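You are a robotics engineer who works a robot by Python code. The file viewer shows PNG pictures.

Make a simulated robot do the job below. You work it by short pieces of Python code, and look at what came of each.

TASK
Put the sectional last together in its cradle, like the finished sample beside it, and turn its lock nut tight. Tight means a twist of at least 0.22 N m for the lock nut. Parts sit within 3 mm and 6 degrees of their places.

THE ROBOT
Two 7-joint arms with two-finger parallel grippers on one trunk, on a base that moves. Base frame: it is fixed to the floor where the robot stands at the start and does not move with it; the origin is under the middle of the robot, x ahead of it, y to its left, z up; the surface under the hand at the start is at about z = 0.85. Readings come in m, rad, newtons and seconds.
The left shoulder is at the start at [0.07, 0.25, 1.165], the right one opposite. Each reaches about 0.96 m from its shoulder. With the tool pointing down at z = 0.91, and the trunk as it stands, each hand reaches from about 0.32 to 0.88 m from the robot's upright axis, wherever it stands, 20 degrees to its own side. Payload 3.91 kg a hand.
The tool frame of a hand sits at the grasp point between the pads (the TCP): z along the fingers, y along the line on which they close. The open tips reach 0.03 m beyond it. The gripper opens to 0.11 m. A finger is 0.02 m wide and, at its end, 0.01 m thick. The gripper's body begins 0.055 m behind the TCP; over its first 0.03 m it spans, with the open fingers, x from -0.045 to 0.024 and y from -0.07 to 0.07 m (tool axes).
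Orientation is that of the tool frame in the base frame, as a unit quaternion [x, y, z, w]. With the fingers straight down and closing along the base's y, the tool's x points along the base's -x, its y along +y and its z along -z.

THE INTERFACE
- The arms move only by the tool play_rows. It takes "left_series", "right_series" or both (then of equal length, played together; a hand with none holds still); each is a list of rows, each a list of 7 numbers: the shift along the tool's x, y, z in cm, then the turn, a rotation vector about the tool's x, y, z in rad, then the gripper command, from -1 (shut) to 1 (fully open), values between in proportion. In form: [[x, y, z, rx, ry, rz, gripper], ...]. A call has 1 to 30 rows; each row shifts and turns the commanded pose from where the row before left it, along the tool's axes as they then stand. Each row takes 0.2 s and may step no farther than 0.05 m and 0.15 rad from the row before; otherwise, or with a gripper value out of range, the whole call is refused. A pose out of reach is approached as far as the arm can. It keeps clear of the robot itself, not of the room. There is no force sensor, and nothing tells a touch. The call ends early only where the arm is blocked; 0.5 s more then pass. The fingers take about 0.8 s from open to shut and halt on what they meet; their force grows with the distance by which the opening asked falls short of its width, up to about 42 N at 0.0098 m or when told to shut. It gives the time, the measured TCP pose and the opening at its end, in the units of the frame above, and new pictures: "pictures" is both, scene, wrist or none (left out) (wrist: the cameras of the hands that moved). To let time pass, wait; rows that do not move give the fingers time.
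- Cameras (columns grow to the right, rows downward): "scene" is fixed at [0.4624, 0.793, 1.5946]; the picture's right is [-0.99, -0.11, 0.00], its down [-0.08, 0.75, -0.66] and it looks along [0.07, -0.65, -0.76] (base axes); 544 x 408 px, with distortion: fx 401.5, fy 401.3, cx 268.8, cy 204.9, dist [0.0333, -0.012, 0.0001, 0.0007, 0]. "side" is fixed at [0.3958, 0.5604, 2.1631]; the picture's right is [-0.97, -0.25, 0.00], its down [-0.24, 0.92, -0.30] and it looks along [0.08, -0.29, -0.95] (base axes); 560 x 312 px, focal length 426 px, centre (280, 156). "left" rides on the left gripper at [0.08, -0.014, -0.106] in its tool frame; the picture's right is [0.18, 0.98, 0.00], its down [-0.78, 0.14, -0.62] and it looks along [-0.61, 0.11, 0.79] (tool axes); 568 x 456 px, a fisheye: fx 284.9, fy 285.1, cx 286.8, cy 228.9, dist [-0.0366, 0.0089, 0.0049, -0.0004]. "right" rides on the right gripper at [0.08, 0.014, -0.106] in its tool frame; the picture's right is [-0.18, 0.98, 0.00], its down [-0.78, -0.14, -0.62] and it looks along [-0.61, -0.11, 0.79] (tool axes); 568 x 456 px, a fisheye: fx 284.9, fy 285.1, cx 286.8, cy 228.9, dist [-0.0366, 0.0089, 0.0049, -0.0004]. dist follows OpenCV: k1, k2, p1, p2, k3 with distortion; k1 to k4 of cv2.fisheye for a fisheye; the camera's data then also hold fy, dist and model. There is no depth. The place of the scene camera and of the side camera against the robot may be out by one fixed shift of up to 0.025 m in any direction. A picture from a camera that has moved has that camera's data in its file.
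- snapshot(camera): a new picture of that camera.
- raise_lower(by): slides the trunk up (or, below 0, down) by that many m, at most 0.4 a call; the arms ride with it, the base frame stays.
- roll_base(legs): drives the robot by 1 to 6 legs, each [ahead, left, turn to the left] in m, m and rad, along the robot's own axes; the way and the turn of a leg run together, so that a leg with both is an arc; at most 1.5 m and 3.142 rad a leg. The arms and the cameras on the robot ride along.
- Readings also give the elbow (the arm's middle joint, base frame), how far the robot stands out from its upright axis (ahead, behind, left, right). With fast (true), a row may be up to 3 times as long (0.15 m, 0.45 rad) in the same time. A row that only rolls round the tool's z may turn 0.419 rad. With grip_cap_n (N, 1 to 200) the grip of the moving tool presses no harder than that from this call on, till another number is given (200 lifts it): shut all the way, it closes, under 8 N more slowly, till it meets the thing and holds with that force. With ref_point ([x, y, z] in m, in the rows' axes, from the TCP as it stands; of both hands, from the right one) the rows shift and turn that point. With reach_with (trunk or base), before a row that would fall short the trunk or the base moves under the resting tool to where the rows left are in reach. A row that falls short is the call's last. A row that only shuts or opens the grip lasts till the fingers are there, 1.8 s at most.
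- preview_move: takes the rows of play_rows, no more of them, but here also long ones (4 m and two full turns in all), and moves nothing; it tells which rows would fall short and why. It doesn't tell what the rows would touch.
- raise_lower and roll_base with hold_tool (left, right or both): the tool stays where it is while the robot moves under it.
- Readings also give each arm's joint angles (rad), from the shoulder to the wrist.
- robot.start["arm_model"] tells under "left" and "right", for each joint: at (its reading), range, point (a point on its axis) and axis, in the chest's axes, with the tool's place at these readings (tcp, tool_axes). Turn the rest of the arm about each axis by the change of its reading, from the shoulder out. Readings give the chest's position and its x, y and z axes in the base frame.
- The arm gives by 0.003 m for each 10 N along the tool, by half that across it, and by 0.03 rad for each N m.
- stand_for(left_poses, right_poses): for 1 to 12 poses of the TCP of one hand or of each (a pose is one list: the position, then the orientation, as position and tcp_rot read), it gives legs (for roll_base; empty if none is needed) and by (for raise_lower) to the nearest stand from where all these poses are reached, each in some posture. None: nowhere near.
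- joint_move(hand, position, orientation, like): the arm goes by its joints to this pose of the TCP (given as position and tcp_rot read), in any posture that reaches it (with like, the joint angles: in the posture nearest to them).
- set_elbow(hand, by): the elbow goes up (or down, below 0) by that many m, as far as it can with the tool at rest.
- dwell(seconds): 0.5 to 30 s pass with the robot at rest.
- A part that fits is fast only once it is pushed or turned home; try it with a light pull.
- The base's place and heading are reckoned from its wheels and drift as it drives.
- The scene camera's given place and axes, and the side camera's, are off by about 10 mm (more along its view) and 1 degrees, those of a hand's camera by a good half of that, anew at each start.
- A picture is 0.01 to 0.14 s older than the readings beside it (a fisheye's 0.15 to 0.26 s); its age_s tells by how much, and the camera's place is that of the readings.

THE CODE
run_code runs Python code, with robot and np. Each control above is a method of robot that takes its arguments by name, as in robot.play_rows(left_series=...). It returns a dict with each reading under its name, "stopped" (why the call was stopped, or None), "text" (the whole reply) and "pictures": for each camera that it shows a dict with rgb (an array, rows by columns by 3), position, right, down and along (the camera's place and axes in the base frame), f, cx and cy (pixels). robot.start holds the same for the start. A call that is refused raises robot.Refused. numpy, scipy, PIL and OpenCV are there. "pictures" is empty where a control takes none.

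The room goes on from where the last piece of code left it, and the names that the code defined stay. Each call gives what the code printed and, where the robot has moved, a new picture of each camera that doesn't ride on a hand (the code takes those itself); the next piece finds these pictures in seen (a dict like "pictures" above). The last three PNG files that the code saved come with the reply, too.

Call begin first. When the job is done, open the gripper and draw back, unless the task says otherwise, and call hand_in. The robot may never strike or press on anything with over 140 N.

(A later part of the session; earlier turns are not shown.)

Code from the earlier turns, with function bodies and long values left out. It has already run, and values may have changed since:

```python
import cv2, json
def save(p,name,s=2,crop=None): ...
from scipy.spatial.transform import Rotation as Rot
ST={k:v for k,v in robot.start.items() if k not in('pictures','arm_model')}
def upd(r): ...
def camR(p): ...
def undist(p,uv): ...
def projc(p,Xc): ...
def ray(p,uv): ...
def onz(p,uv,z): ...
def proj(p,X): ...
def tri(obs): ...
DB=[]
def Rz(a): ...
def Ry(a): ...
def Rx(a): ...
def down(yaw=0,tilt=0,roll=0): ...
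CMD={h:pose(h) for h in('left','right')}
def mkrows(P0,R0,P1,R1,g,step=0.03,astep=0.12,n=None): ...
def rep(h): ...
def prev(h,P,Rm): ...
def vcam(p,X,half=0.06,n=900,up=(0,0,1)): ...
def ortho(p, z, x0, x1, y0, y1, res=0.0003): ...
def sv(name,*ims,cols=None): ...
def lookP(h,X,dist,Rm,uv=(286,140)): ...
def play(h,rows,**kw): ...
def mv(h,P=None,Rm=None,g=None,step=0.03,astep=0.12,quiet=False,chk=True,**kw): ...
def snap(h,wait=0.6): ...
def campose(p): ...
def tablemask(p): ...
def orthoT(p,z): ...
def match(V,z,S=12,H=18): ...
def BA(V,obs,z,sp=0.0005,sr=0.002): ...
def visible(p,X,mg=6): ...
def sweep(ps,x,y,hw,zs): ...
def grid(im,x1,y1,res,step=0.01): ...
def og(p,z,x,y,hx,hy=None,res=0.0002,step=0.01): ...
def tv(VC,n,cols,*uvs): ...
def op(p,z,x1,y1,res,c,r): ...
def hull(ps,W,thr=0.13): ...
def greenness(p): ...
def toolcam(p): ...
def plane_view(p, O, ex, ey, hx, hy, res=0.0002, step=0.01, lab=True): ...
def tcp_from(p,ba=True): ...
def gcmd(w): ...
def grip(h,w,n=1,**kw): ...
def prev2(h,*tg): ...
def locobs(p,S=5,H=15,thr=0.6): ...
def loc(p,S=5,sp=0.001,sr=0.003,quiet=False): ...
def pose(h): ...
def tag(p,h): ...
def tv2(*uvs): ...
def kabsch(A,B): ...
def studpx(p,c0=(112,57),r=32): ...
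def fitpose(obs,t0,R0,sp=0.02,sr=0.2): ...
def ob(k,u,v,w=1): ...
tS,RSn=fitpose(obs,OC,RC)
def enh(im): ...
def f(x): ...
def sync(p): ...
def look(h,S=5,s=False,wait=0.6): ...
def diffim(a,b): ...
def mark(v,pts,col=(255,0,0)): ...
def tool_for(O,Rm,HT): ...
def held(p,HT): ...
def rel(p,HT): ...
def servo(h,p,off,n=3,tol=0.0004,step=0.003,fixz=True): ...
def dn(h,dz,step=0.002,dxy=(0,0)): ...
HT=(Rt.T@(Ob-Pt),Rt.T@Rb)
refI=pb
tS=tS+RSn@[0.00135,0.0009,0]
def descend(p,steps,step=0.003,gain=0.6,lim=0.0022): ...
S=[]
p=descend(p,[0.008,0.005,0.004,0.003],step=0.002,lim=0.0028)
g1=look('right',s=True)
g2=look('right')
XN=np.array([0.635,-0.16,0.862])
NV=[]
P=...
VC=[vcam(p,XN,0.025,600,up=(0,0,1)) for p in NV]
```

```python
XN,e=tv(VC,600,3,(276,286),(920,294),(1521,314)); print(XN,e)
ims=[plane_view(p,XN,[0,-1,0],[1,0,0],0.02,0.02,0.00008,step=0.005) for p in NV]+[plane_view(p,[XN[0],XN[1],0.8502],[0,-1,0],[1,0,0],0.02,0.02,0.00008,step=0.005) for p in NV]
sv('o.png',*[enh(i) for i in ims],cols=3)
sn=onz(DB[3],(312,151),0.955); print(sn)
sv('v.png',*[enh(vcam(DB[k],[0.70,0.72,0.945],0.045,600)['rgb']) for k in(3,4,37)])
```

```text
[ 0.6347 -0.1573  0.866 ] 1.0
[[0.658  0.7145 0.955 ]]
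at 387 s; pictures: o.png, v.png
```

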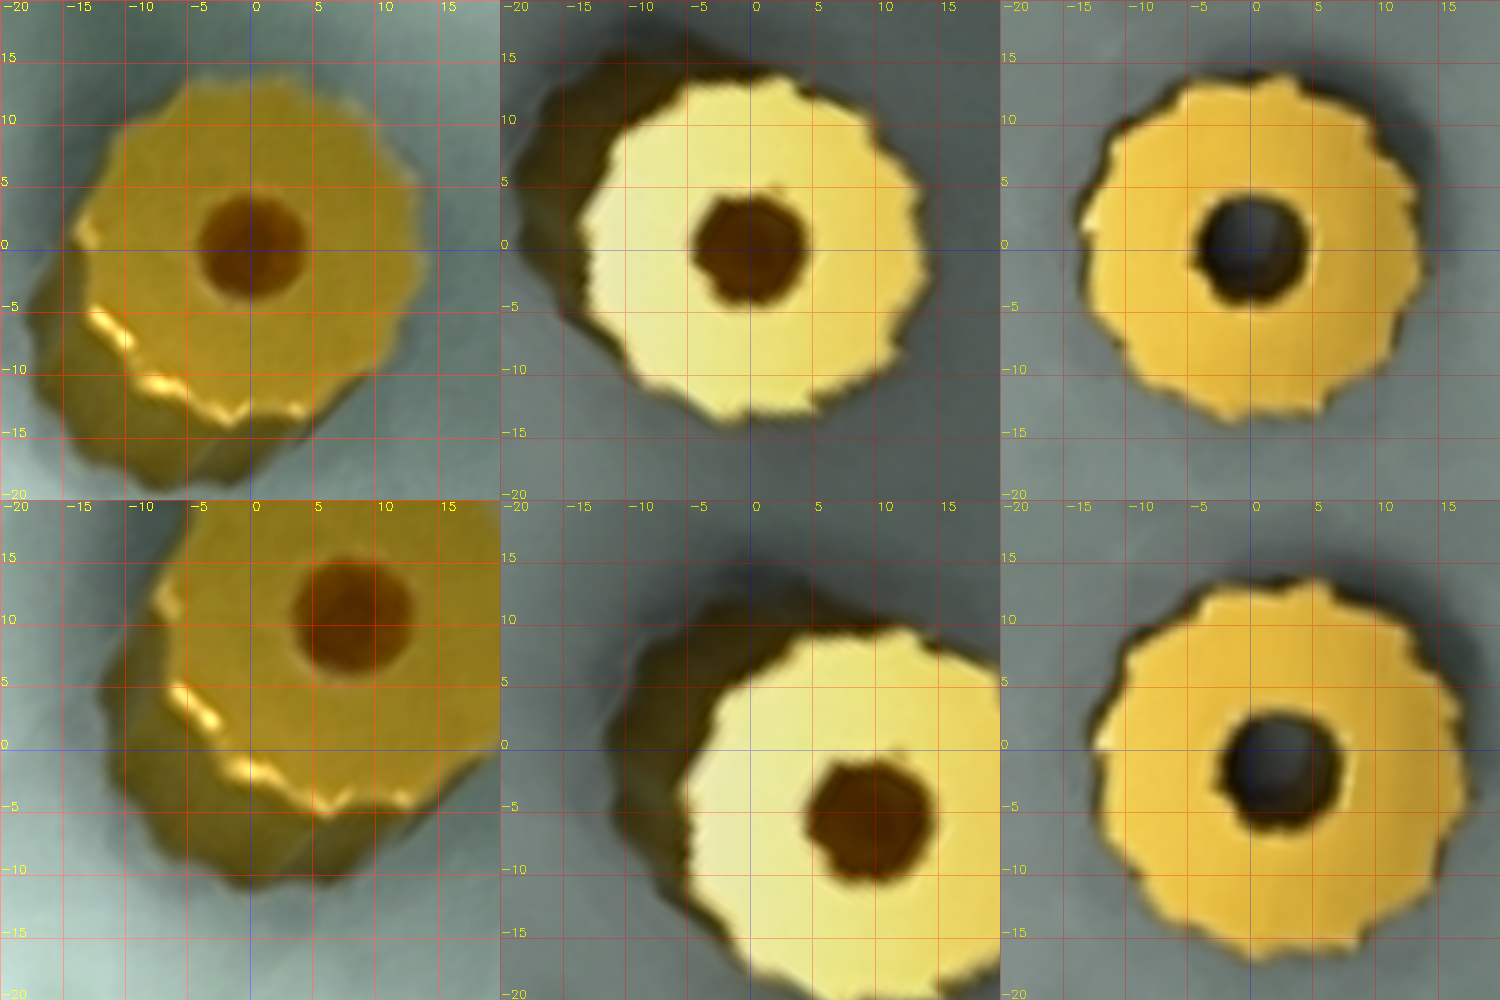

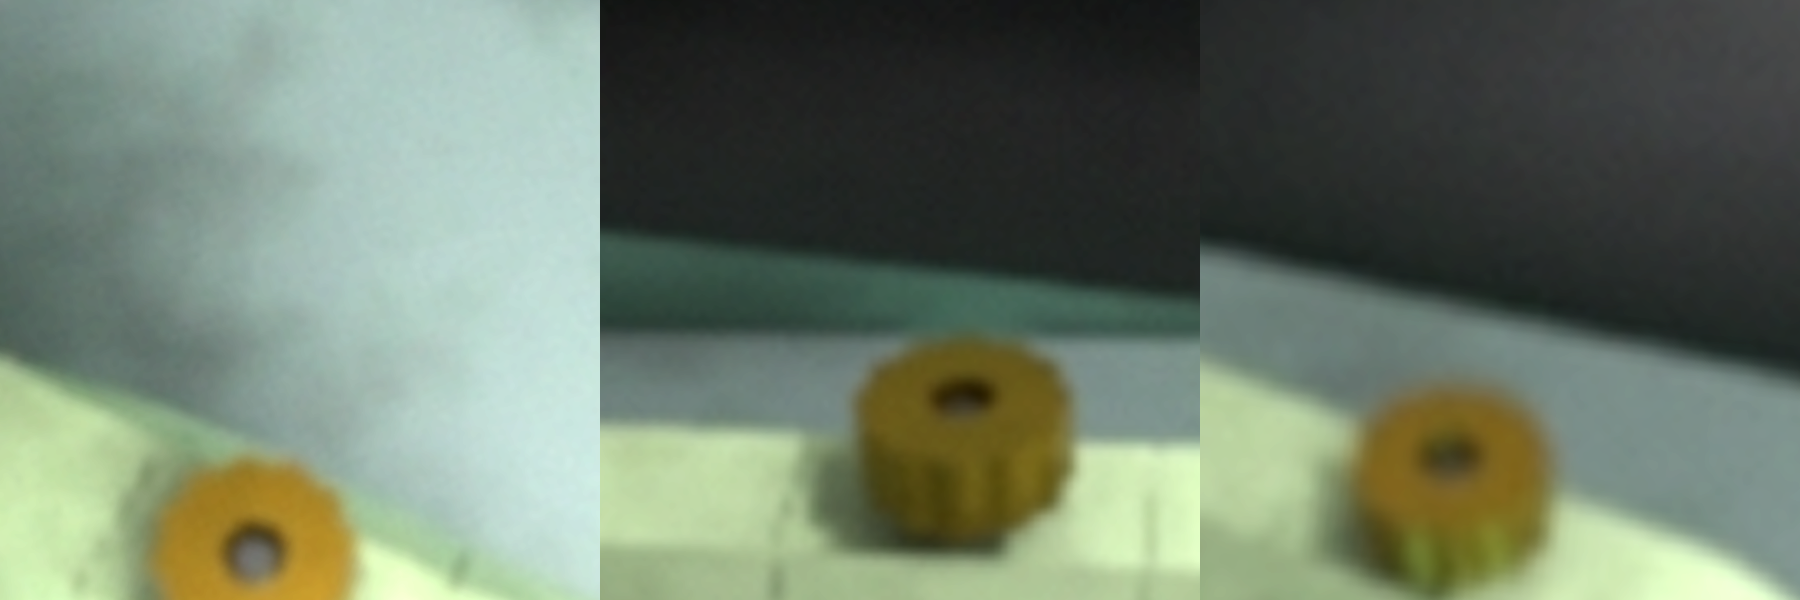

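```python
Rg=down(-55); Pg=np.array([XN[0],XN[1],0.8800])
mv('right',Pg+[0,0,0.03],Rg,g=gcmd(0.055),step=0.015); p=look('right',s=True)
mv('right',Pg+[0,0,0.008],Rg,step=0.005); p=look('right',s=True)
mv('right',Pg,Rg,step=0.003); p0=look('right')
Pt,Rt=tcp_from(p0); zt=Pt[2]-0.866; print(zt)
sv('o.png',enh(plane_view(toolcam(p0),[0,0,zt],[0,1,0],[1,0,0],0.035,0.025,0.00006,step=0.005)))
```

```text
right t=388.6 P [ 0.632  -0.1562  0.9117] err mm [-2.7  1.1  1.7] rot err deg [-0.06 -0.61 -0.18] open 0.0554 J [1.337, 0.981, -1.869, 0.913, -1.361, 1.091, -2.279]
loc right 141 n 130 rms 0.35 TCP [ 0.6366 -0.1578  0.9097] vs cmd mm [ 1.9 -0.4 -0.3] deg [ 0.11 -0.34  0.04]
right t=390.6 P [ 0.6327 -0.1555  0.8892] err mm [-2.   1.8  1.2] rot err deg [ 0.11  0.2  -0.18] open 0.0554 J [1.292, 0.949, -1.861, 0.857, -1.342, 1.077, -2.306]
loc right 142 n 104 rms 0.34 TCP [ 0.6349 -0.1579  0.8882] vs cmd mm [ 0.2 -0.6  0.2] deg [ 0.06  0.22 -0.  ]
right t=392.0 P [ 0.6317 -0.156   0.8817] err mm [-3.   1.3  1.7] rot err deg [ 0.04 -0.41 -0.28] open 0.0554 J [1.276, 0.944, -1.855, 0.85, -1.339, 1.058, -2.311]
loc right 143 n 88 rms 0.35 TCP [ 0.6343 -0.1572  0.8807] vs cmd mm [-0.3  0.1  0.7] deg [ 0.15 -0.18 -0.02]
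0.014701123953769435
at 393 s; pictures: scene, side, o.png
```

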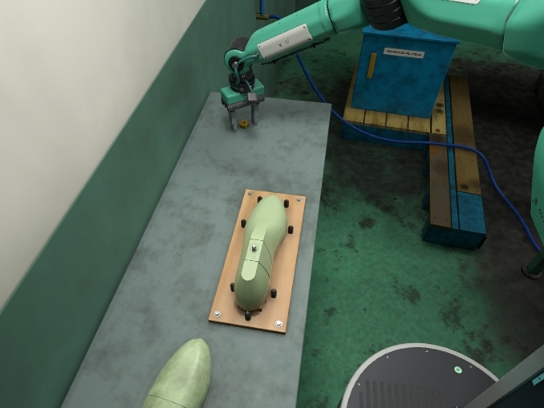

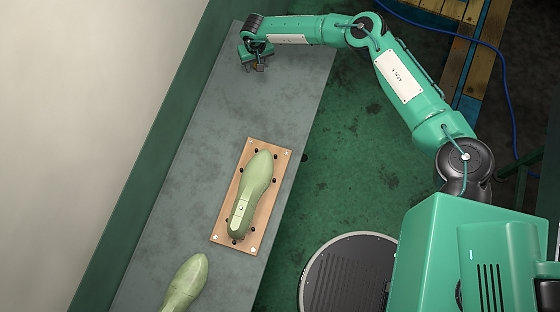

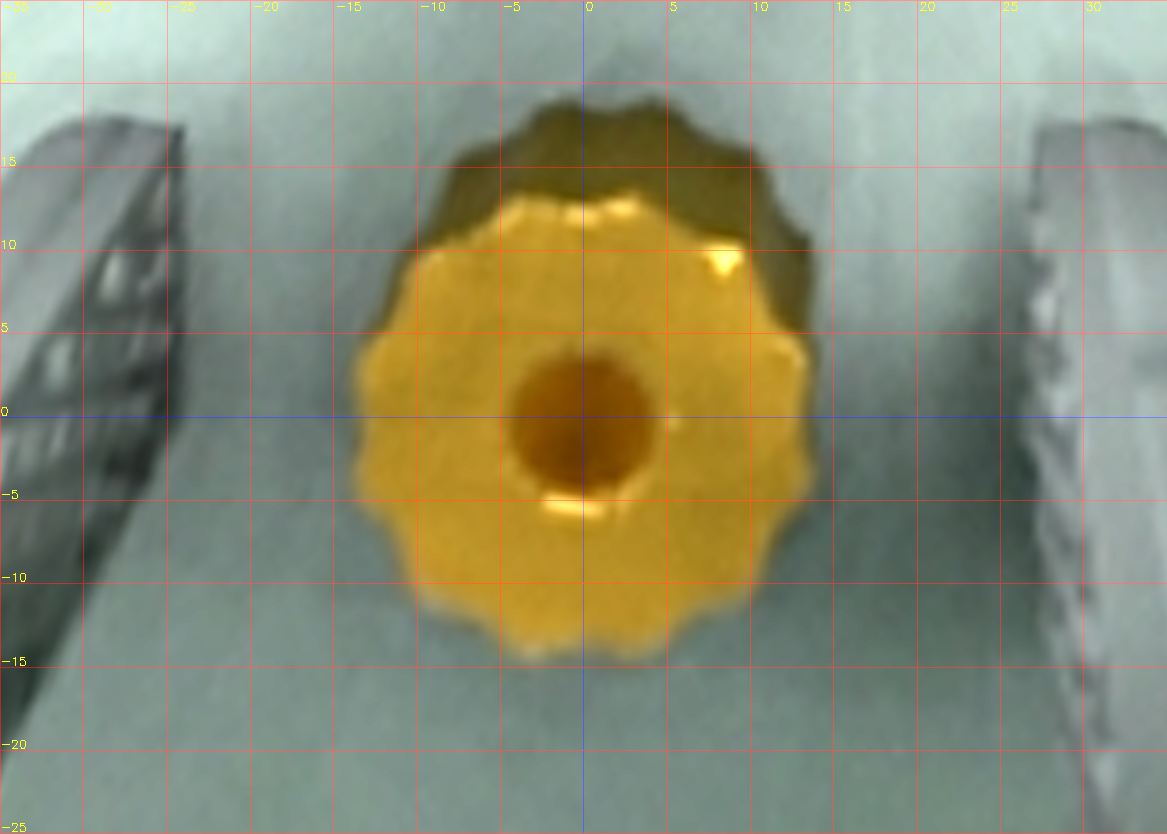

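```python
A=[];b=[]
for p in DB:
    if p['hand']!='right' or 'd' not in p or not p.get('still'): continue
    g=0 if p['id']<=35 else 1 if p['id']<60 else 2 if p['id']<92 else 3 if p['id']<96 else 4
    if 60<=p['id']<65: g=1
    Pl,Rl=tcp_from(p); Pr=(p['P']+tcp_from(p,False)[0])/2
    for k in range(2):
        row=np.zeros(2+15); row[:2]=Rl[k,:2]; row[2+3*g+k]=1; row[2+3*g+2]=[-(Pl[1]-0.3),Pl[0]-0.55][k]
        A.append(row); b.append((Pr-Pl)[k])
A=np.array(A);b=np.array(b); x=np.linalg.lstsq(A,b,rcond=None)[0]; r=b-A@x
print(len(b),x*1000,r.std()*1000,np.sqrt(np.diag(np.linalg.pinv(A.T@A)))[:2]*r.std()*1000)
```

```text
224 [  0.0531  -0.4852   0.1083   0.3997  -0.0363  -0.2261  -1.5347  -3.802   -0.1626   0.4637  -1.0479  -1.933   -0.6575 -15.4399   0.379    0.6197
  -5.3674] 0.5801577548421816 [0.0721 0.0731]
at 393 s; pictures: none, as the robot has not moved
```

```python
grip('right',0.0,grip_cap_n=20)
pa=look('right')
mv('right',Pg+[0,0,0.012],step=0.003)
pb=look('right'); print(ST['right_opening'])
zt=tcp_from(pa)[0][2]-0.866; print(zt)
sv('o.png',*[enh(plane_view(toolcam(p),[0,0,zt],[0,1,0],[1,0,0],0.022,0.022,0.00006,step=0.005)) for p in(pa,pb)])
```

```text
opening 0.0264
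loc right 144 n 92 rms 0.36 TCP [ 0.6347 -0.1571  0.8805] vs cmd mm [0.  0.2 0.5] deg [-0.19 -0.08  0.06]
right t=396.4 P [ 0.6313 -0.1551  0.8939] err mm [-3.4  2.2  1.9] rot err deg [-0.36 -0.2  -0.28] open 0.0264 J [1.3, 0.962, -1.859, 0.885, -1.361, 1.073, -2.285]
loc right 145 n 108 rms 0.37 TCP [ 0.6346 -0.1563  0.8921] vs cmd mm [-0.   1.   0.1] deg [-0.14  0.    0.01]
0.0264
0.014489271285092586
at 397 s; pictures: scene, side, o.png
```

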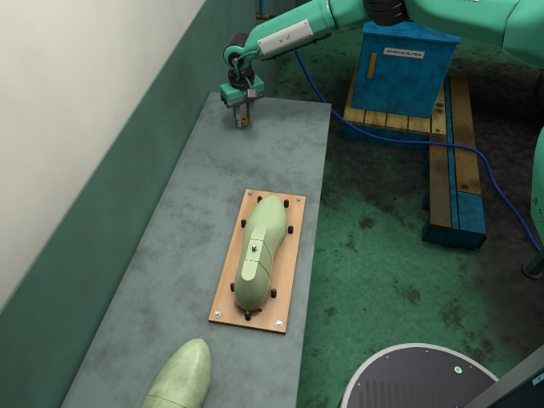

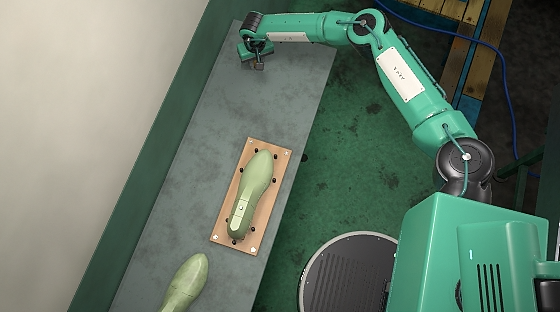

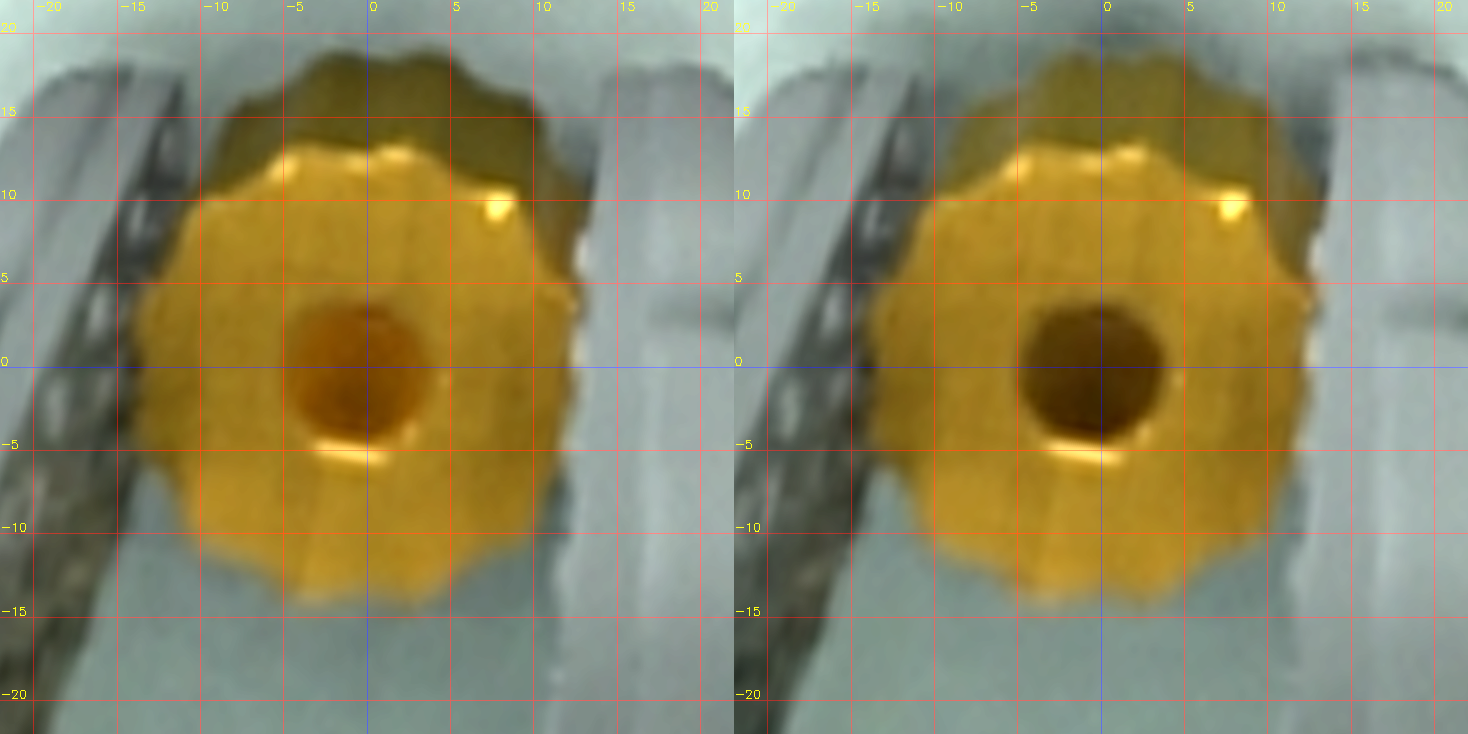

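```python
NO=np.array([-0.0004,-0.0006,0.0303]); refN=pb
def nutrel(p):
    Pt,Rt=tcp_from(p); d=RSn.T@(Pt+Rt@NO-tS); yaw=np.degrees(np.arctan2(-Rt[1,0],-Rt[0,0]))
    Pc,Rc=p['cmd']; e=np.degrees(Rot.from_matrix(Rt@Rc.T).as_rotvec())
    print('t %.0f nut'%ST['clock'],np.round(d*1000,1),'yaw %.1f'%yaw,'vs cmd',np.round((Pt-Pc)*1000,1),np.round(e,2),'open',ST['right_opening'],'J7',ST['right_joint angles'][6]); return d
def nutpose(w,yaw,xy=(0,0)):
    Rm=down(yaw); return tS+RSn@[xy[0],xy[1],w]-Rm@NO,Rm
mv('right',[0.62,-0.10,0.96],step=0.015)
mv('right',[0.60,0.20,1.03],down(-30),step=0.02)
mv('right',*nutpose(0.105,50),step=0.02)
p=look('right',s=True); nutrel(p)
mv('right',*nutpose(0.098,50),step=0.003)
p=look('right'); nutrel(p); save(p,'r.png')
sv('o.png',enh(plane_view(p,tS+RSn@[0,0,0.078],RSn[:,0],RSn[:,1],0.025,0.025,0.00007,step=0.005)),enh(plane_view(p,tS+RSn@[0,0,0.065],RSn[:,0],RSn[:,1],0.035,0.035,0.0001,step=0.005)))
```

```text
right t=398.9 P [ 0.6177 -0.0964  0.9612] err mm [-2.3  3.6  1.2] rot err deg [ 0.15 -0.21 -0.18] open 0.0264 J [1.471, 1.073, -1.908, 1.225, -1.466, 1.15, -2.044]
right t=403.0 P [0.6004 0.202  1.0295] err mm [ 0.4  2.  -0.5] rot err deg [-0.03 -0.11 -0.49] open 0.0264 J [1.576, 0.822, -1.859, 1.707, -1.611, 1.286, -1.724]
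right t=406.0 P [0.531  0.3504 1.0332] err mm [-1.3  2.1  1. ] rot err deg [ 0.15 -0.06 -0.1 ] open 0.0264 J [1.581, 0.588, -1.871, 1.88, -1.66, 1.283, -2.712]
loc right 146 n 176 rms 0.31 TCP [0.5302 0.351  1.0343] vs cmd mm [-2.1  2.8  2.1] deg [-0.    0.05  0.14]
t 407 nut [ -2.3   2.6 107.1] yaw 50.1 vs cmd [-2.1  2.8  2.1] [-0.    0.05  0.14] open 0.0264 J7 -2.71
right t=407.7 P [0.5324 0.3482 1.0232] err mm [ 0.1 -0.  -2. ] rot err deg [ 0.05 -0.1  -0.31] open 0.0264 J [1.566, 0.592, -1.878, 1.873, -1.674, 1.272, -2.716]
loc right 147 n 161 rms 0.32 TCP [0.5311 0.3479 1.0246] vs cmd mm [-1.2 -0.4 -0.6] deg [-0.01  0.04  0.12]
t 408 nut [-1.2 -0.4 97.4] yaw 50.1 vs cmd [-1.2 -0.4 -0.6] [-0.01  0.04  0.12] open 0.0264 J7 -2.716
at 408 s; pictures: scene, side, r.png, o.png
```

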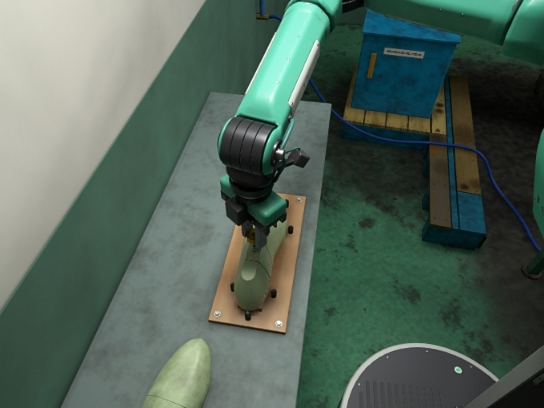

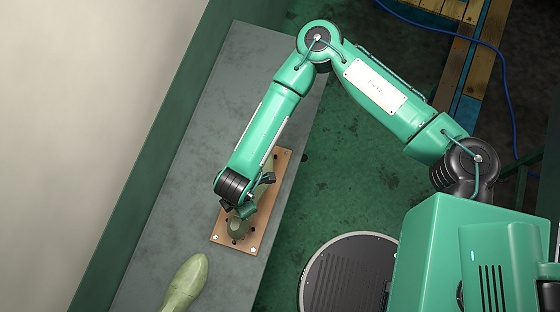

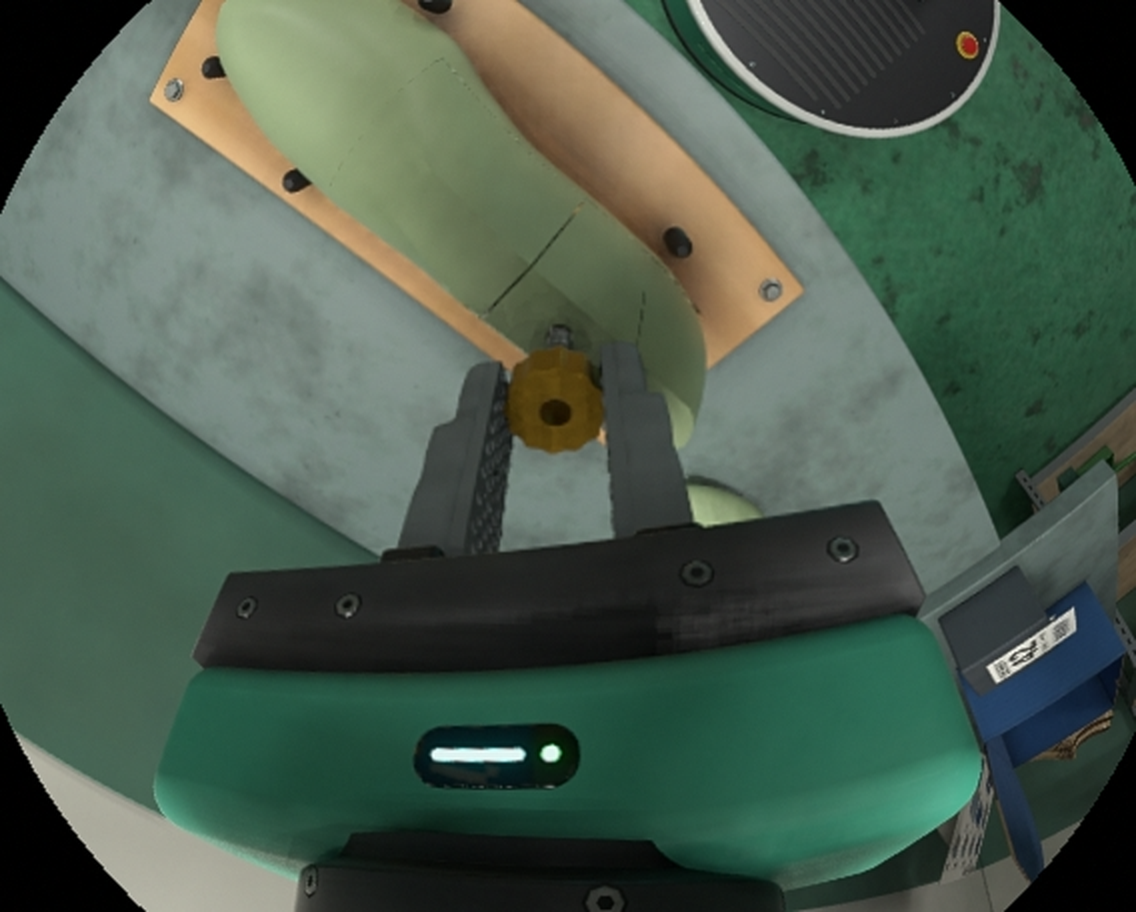

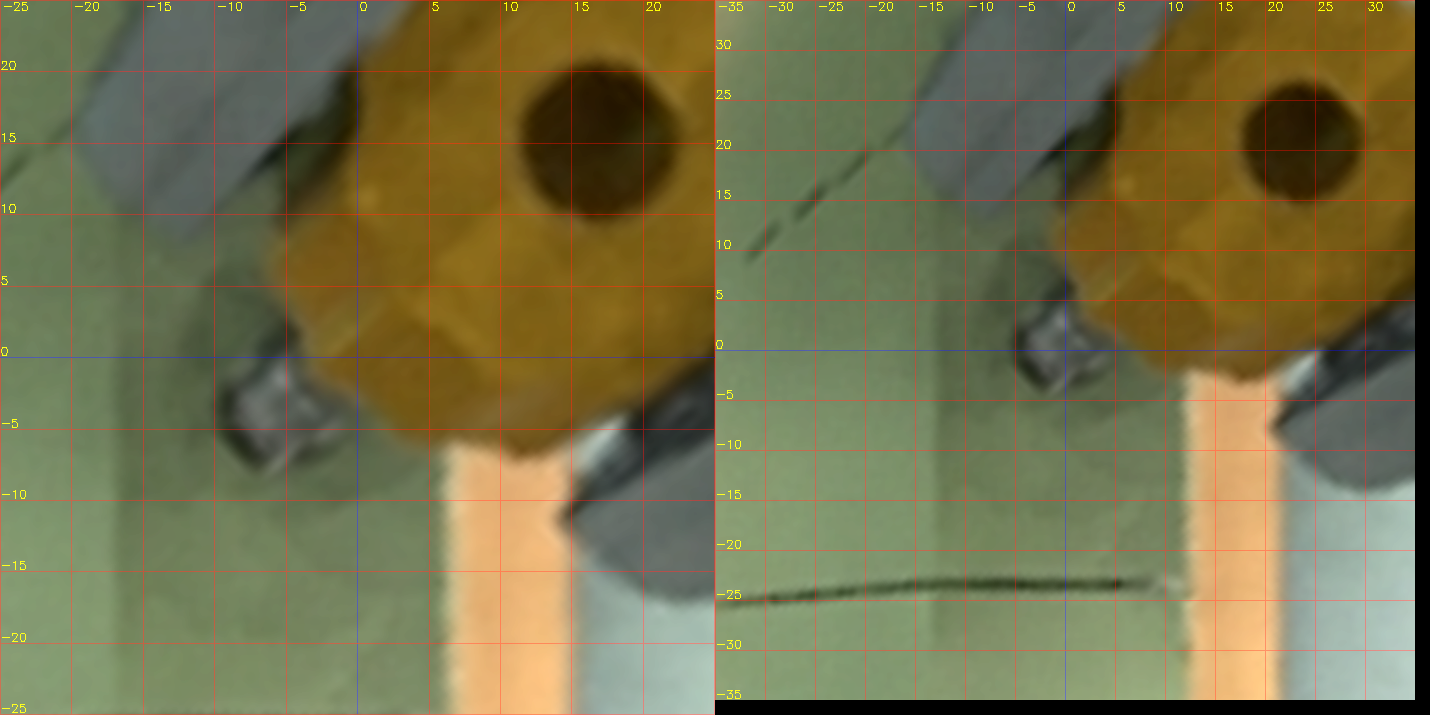

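```python
tS=tS+RSn@[-0.0003,0.0003,0]
def lookq(wait=0.6):
    p=snap('right',wait); loc(p,quiet=True); return p,nutrel(p)
def shift(dx,dy,dz,step=0.002):
    P,Rm=CMD['right']; mv('right',P+RSn@[dx,dy,dz],step=step,quiet=True); return lookq()
d=nutrel(p)
p,d=shift(-d[0],-d[1],-0.010,0.003)
p,d=shift(-0.7*d[0],-0.7*d[1],-0.005)
S=[]
for k in range(3):
    p,d=shift(-0.5*d[0],-0.5*d[1],-0.003); S.append(p)
sv('o.png',*[enh(plane_view(toolcam(p),[0,0,0.0145],[0,1,0],[1,0,0],0.03,0.03,0.00012,step=0.005)) for p in S])
```

```text
t 408 nut [-0.9 -0.7 97.4] yaw 50.1 vs cmd [-1.2 -0.4 -0.6] [-0.01  0.04  0.12] open 0.0264 J7 -2.716
t 410 nut [ 0.9  1.5 87.4] yaw 50.1 vs cmd [-0.2  1.1 -0.6] [-0.05  0.04  0.12] open 0.0264 J7 -2.717
t 412 nut [ 0.5 -0.7 82.5] yaw 50.1 vs cmd [-0.1 -0.  -0.5] [-0.02  0.05  0.11] open 0.0264 J7 -2.719
t 413 nut [ 0.1 -0.2 79.2] yaw 50.1 vs cmd [-0.2  0.2 -0.8] [-0.04  0.08  0.08] open 0.0264 J7 -2.716
t 414 nut [ 0.2  0.2 77.4] yaw 50.2 vs cmd [0.1 0.4 0.4] [0.06 0.24 0.17] open 0.0264 J7 -2.721
t 416 nut [ 0.1 -0.1 73.5] yaw 50.1 vs cmd [ 0.   0.2 -0.4] [0.04 0.12 0.14] open 0.0264 J7 -2.717
at 416 s; pictures: scene, side, o.png
```

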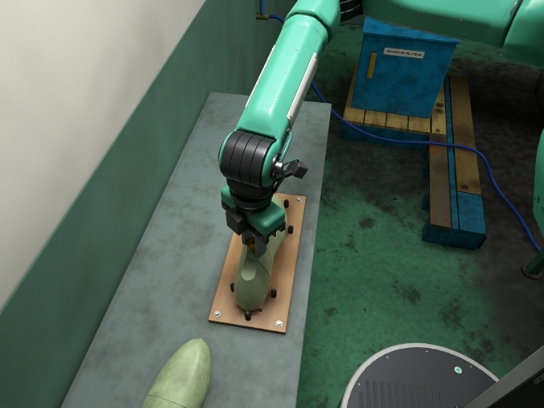

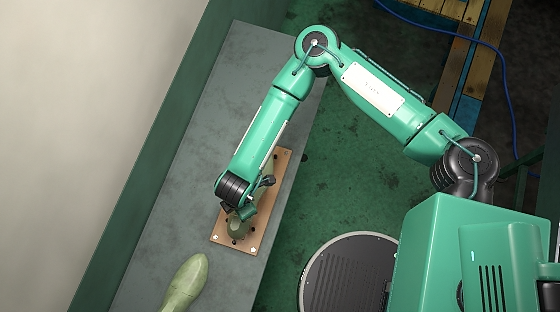

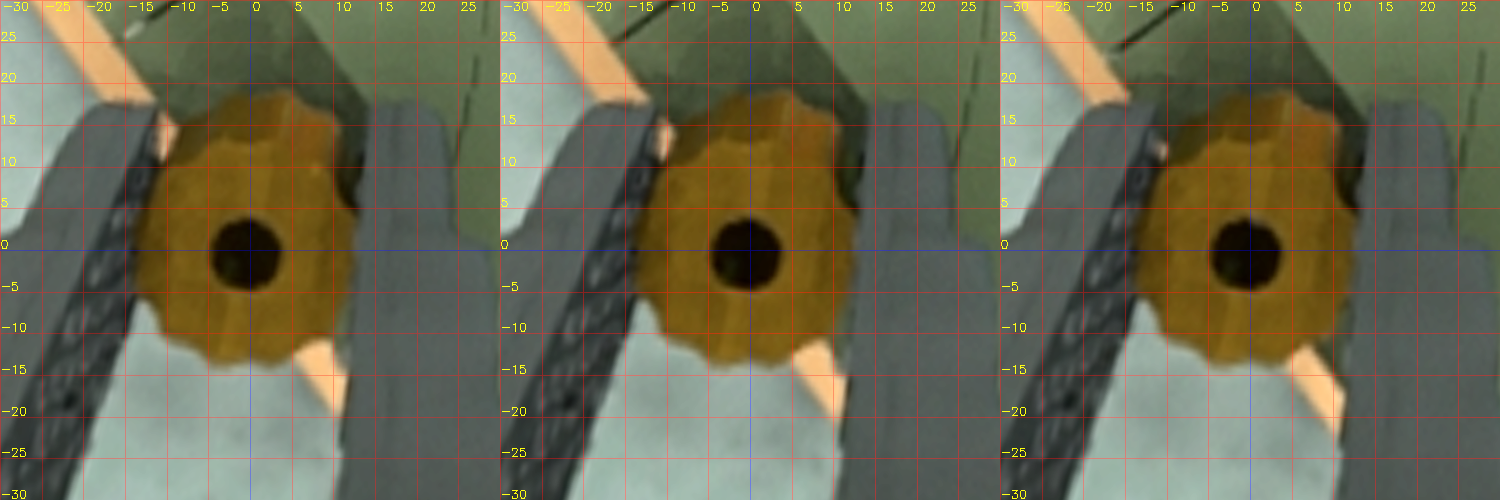

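```python
S=[]
for k in range(5):
    p,d=shift(-0.4*d[0],-0.4*d[1],-0.002); S.append(p)
    if (tcp_from(p)[0]-CMD['right'][0])[2]>0.0016: break
sv('o.png',*[enh(plane_view(toolcam(p),[0,0,0.0145],[0,1,0],[1,0,0],0.03,0.03,0.00012,step=0.005)) for p in S],cols=3)
```

```text
t 417 nut [ 0.1 -0.  72. ] yaw 50.1 vs cmd [0.1 0.2 0. ] [0.05 0.15 0.14] open 0.0264 J7 -2.717
t 418 nut [-0.4  0.2 69.3] yaw 50.1 vs cmd [-0.4  0.5 -0.7] [0.   0.18 0.12] open 0.0264 J7 -2.717
t 419 nut [-0.4  0.  69.4] yaw 50.1 vs cmd [-0.5  0.4  1.4] [0.05 0.17 0.12] open 0.0264 J7 -2.717
t 421 nut [-0.4 -0.1 69.3] yaw 50.1 vs cmd [-0.7  0.3  3.3] [0.12 0.15 0.11] open 0.0264 J7 -2.721
at 421 s; pictures: scene, side, o.png
```

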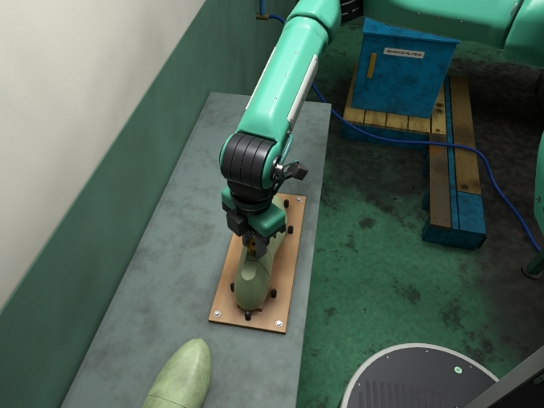

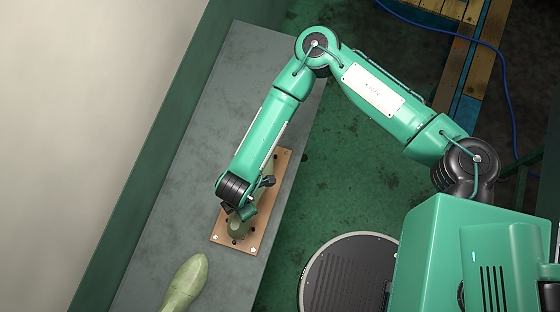

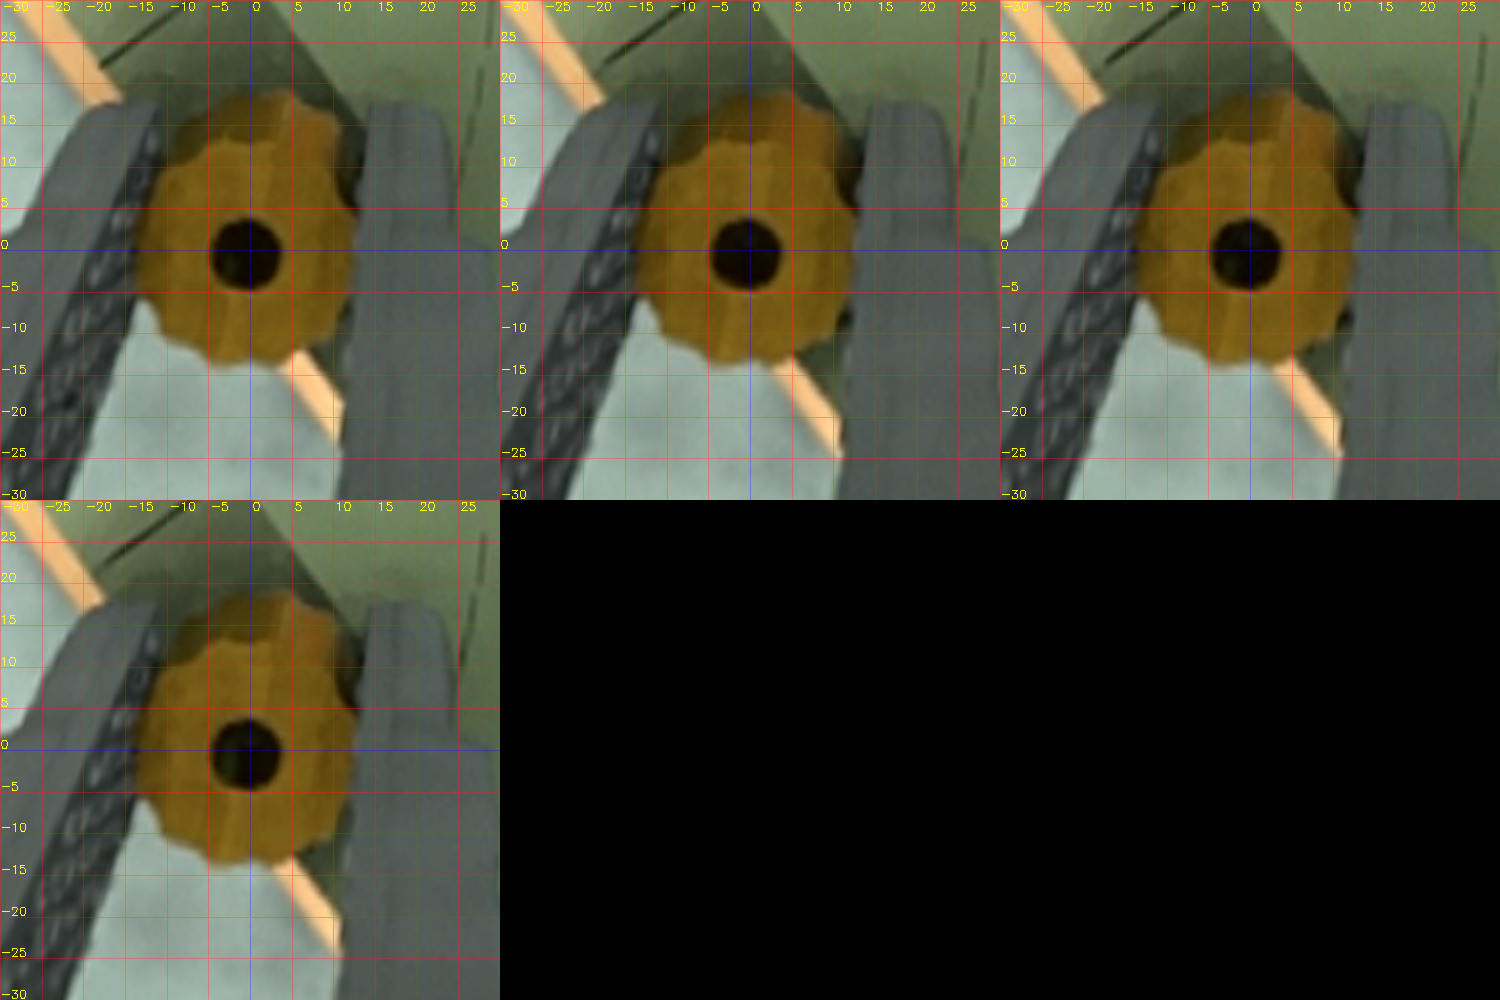

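```python
def turn(deg,dz=0,dxy=(0,0),astep=0.12,lk=True):
    P,Rm=CMD['right']; c=P+Rm@NO
    R2=Rm@Rot.from_rotvec([0,0,np.radians(deg)]).as_matrix()
    mv('right',c+RSn@[dxy[0],dxy[1],dz]-R2@NO,R2,astep=astep,quiet=True,chk=False)
    if lk: return lookq()
S=[]
for k in range(3):
    p,d=turn(55,dxy=-0.3*d[:2]); S.append(p)
sv('o.png',*[enh(plane_view(toolcam(p),[0,0,0.0145],[0,1,0],[1,0,0],0.03,0.03,0.00012,step=0.005)) for p in S],cols=3)
```

```text
t 423 nut [-0.3 -0.5 68.2] yaw -4.8 vs cmd [-0.8 -0.1  2.2] [-0.07 -0.02  0.17] open 0.0264 J7 -1.765
t 426 nut [ 0.  -0.5 69.1] yaw -59.8 vs cmd [-0.5 -0.2  3.1] [-0.18  0.22  0.21] open 0.0264 J7 -0.817
t 428 nut [ 0.6 -0.4 68.3] yaw -115.0 vs cmd [ 0.1 -0.3  2.3] [-0.09  0.24 -0.03] open 0.0264 J7 0.134
at 428 s; pictures: scene, side, o.png
```

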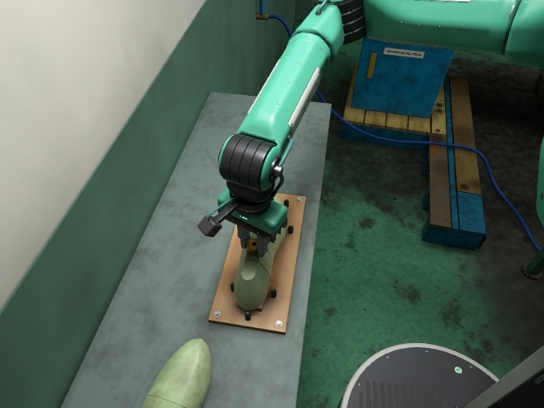

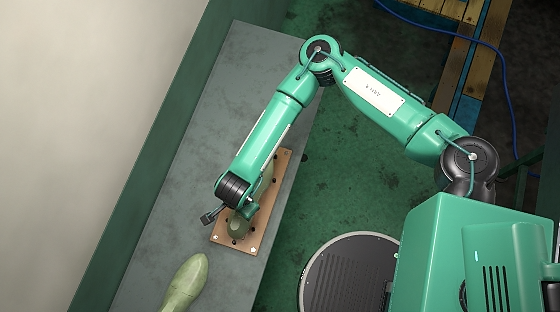

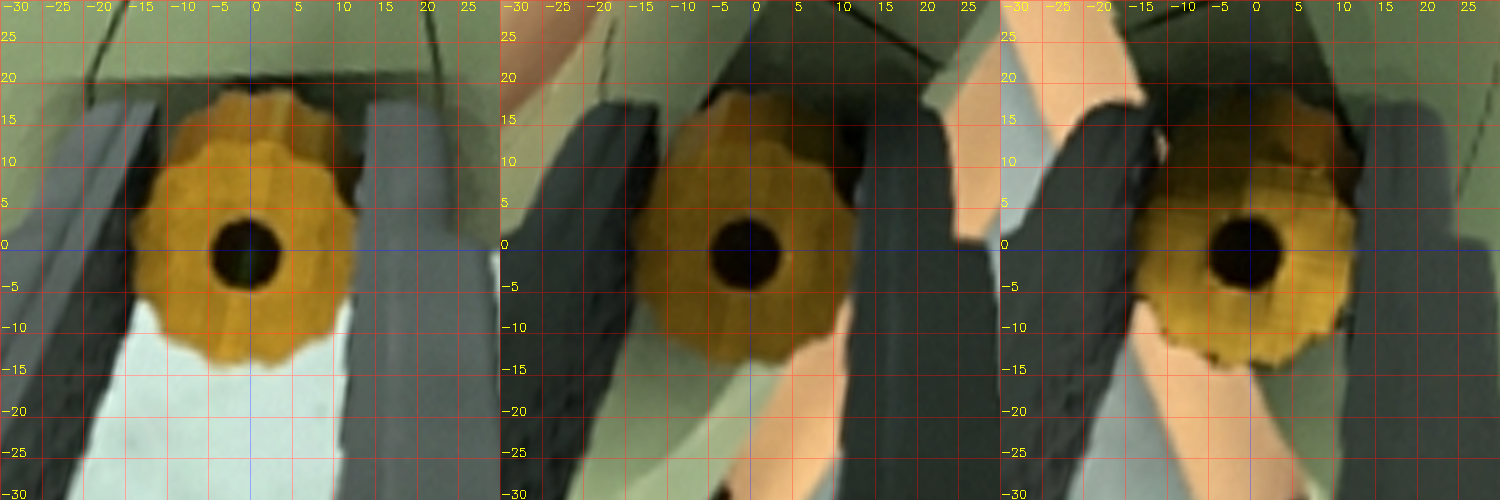

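```python
S=[]
for a in(55,50,50):
    p,d=turn(a,dxy=-0.3*d[:2]); S.append(p)
sv('o.png',*[enh(plane_view(toolcam(p),[0,0,0.0145],[0,1,0],[1,0,0],0.03,0.03,0.00012,step=0.005)) for p in S],cols=3)
```

```text
t 431 nut [-0.2 -0.7 67.5] yaw -169.9 vs cmd [-0.8 -0.9  1.5] [ 0.16 -0.28  0.12] open 0.0266 J7 1.079
t 434 nut [-0.  -1.6 67.6] yaw 140.1 vs cmd [-0.7 -1.8  1.6] [-0.16 -0.3   0.14] open 0.0266 J7 1.941
t 436 nut [-0.1 -1.  67. ] yaw 90.1 vs cmd [-0.8 -1.7  1. ] [-0.21 -0.28  0.09] open 0.0266 J7 2.794
at 436 s; pictures: scene, side, o.png
```

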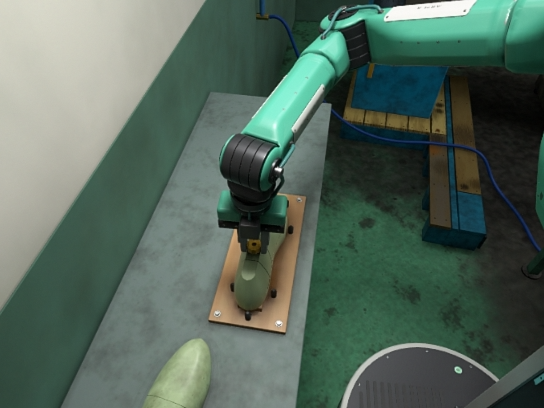

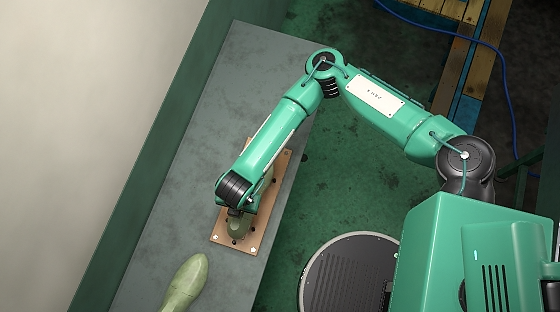

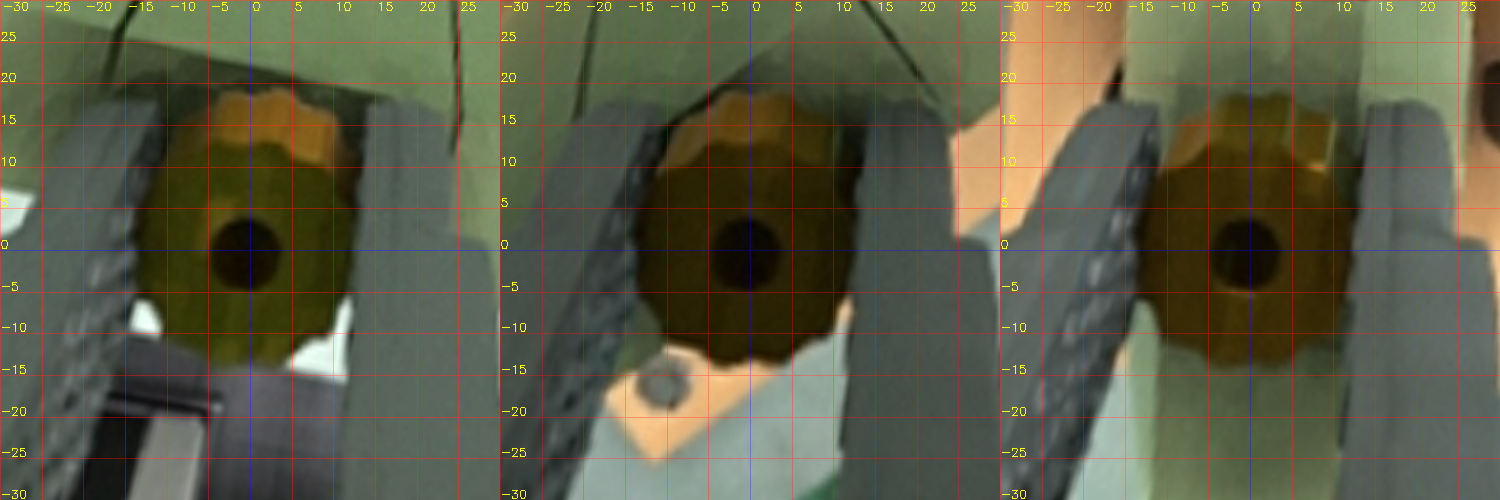

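```python
P,Rm=CMD['right']; mv('right',P+[0,0,0.002],step=0.002,quiet=True)
grip('right',0.048)
S=[]
for a in(-110,-110,-110):
    p,d=turn(a,astep=0.14); S.append(p)
def nutview(p,w,lab=True): return enh(plane_view(p,tS+RSn@[0,0,w],RSn[:,0],RSn[:,1],0.02,0.02,0.00008,step=0.005))
sv('o.png',*[nutview(p,0.083) for p in S],cols=3)
```

```text
opening 0.0474
t 441 nut [ 1.  -0.8 66.6] yaw -159.7 vs cmd [ 0.1 -1.6 -1.4] [-0.02 -0.65  0.3 ] open 0.0474 J7 0.911
t 445 nut [ 1.7  0.1 67.5] yaw -49.6 vs cmd [ 1.1 -0.7 -0.5] [-0.2  -0.28  0.42] open 0.0474 J7 -0.986
t 449 nut [ 0.7  0.4 66.5] yaw 60.2 vs cmd [ 0.1 -0.2 -1.5] [-0.41 -0.03  0.2 ] open 0.0474 J7 -2.89
at 449 s; pictures: scene, side, o.png
```

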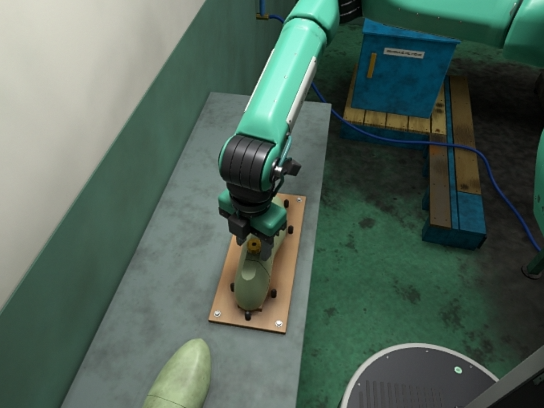

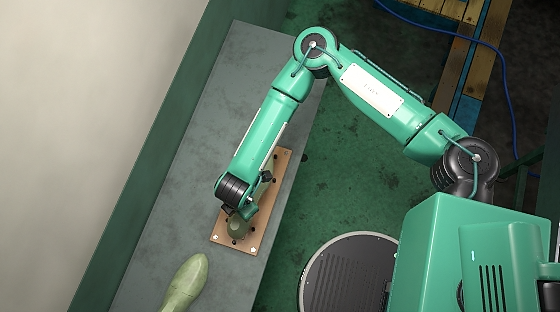

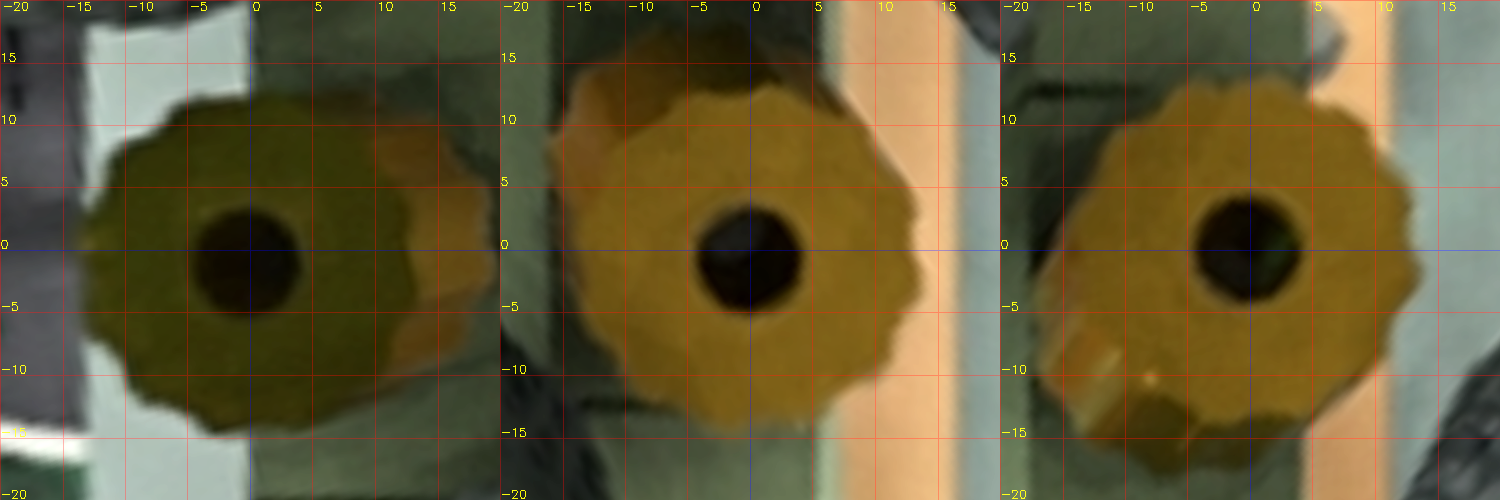

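```python
tS=tS+RSn@[-0.0002,-0.0004,0]
p,d=shift(-0.0009,-0.0008,0.002)
grip('right',0.0,grip_cap_n=20)
p,d=lookq(); S=[p]
def toolnut(p): return enh(plane_view(toolcam(p),[0,0,0.0145],[0,1,0],[1,0,0],0.02,0.02,0.0001,step=0.005))
for k in range(5):
    p,d=turn(45,dz=-0.0004,dxy=-0.3*d[:2]); S.append(p)
    e=np.degrees(Rot.from_matrix(tcp_from(p)[1]@p['cmd'][1].T).as_rotvec())
    if e[2]>0.55 or ST['right_opening']>0.027: break
sv('o.png',*[toolnut(p) for p in S],cols=3)
```

```text
t 450 nut [-0.4 -0.7 68.9] yaw 60.2 vs cmd [-0.2 -0.8 -1.1] [-0.38 -0.02  0.16] open 0.0474 J7 -2.889
opening 0.0268
t 452 nut [-0.4 -0.6 69.1] yaw 60.2 vs cmd [-0.3 -0.9 -0.9] [-0.25 -0.14  0.16] open 0.0267 J7 -2.889
t 455 nut [-0.7 -0.4 68.6] yaw 15.2 vs cmd [-0.7 -0.8 -1. ] [-0.24 -0.06  0.2 ] open 0.0267 J7 -2.107
t 457 nut [-0.5 -0.2 68.6] yaw -29.6 vs cmd [-0.7 -0.8 -0.6] [-0.02 -0.04  0.36] open 0.0267 J7 -1.326
t 459 nut [-0.1  0.4 69.5] yaw -74.5 vs cmd [-0.3 -0.3  0.7] [-0.15  0.12  0.48] open 0.0267 J7 -0.557
t 462 nut [ 1.1  0.7 68.2] yaw -119.9 vs cmd [ 0.8 -0.  -0.2] [0.11 0.08 0.09] open 0.0267 J7 0.215
t 464 nut [ 0.7 -0.4 67.9] yaw -164.8 vs cmd [ 0.5 -1.  -0.1] [ 0.24 -0.39  0.16] open 0.0267 J7 0.995
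at 464 s; pictures: scene, side, o.png
```

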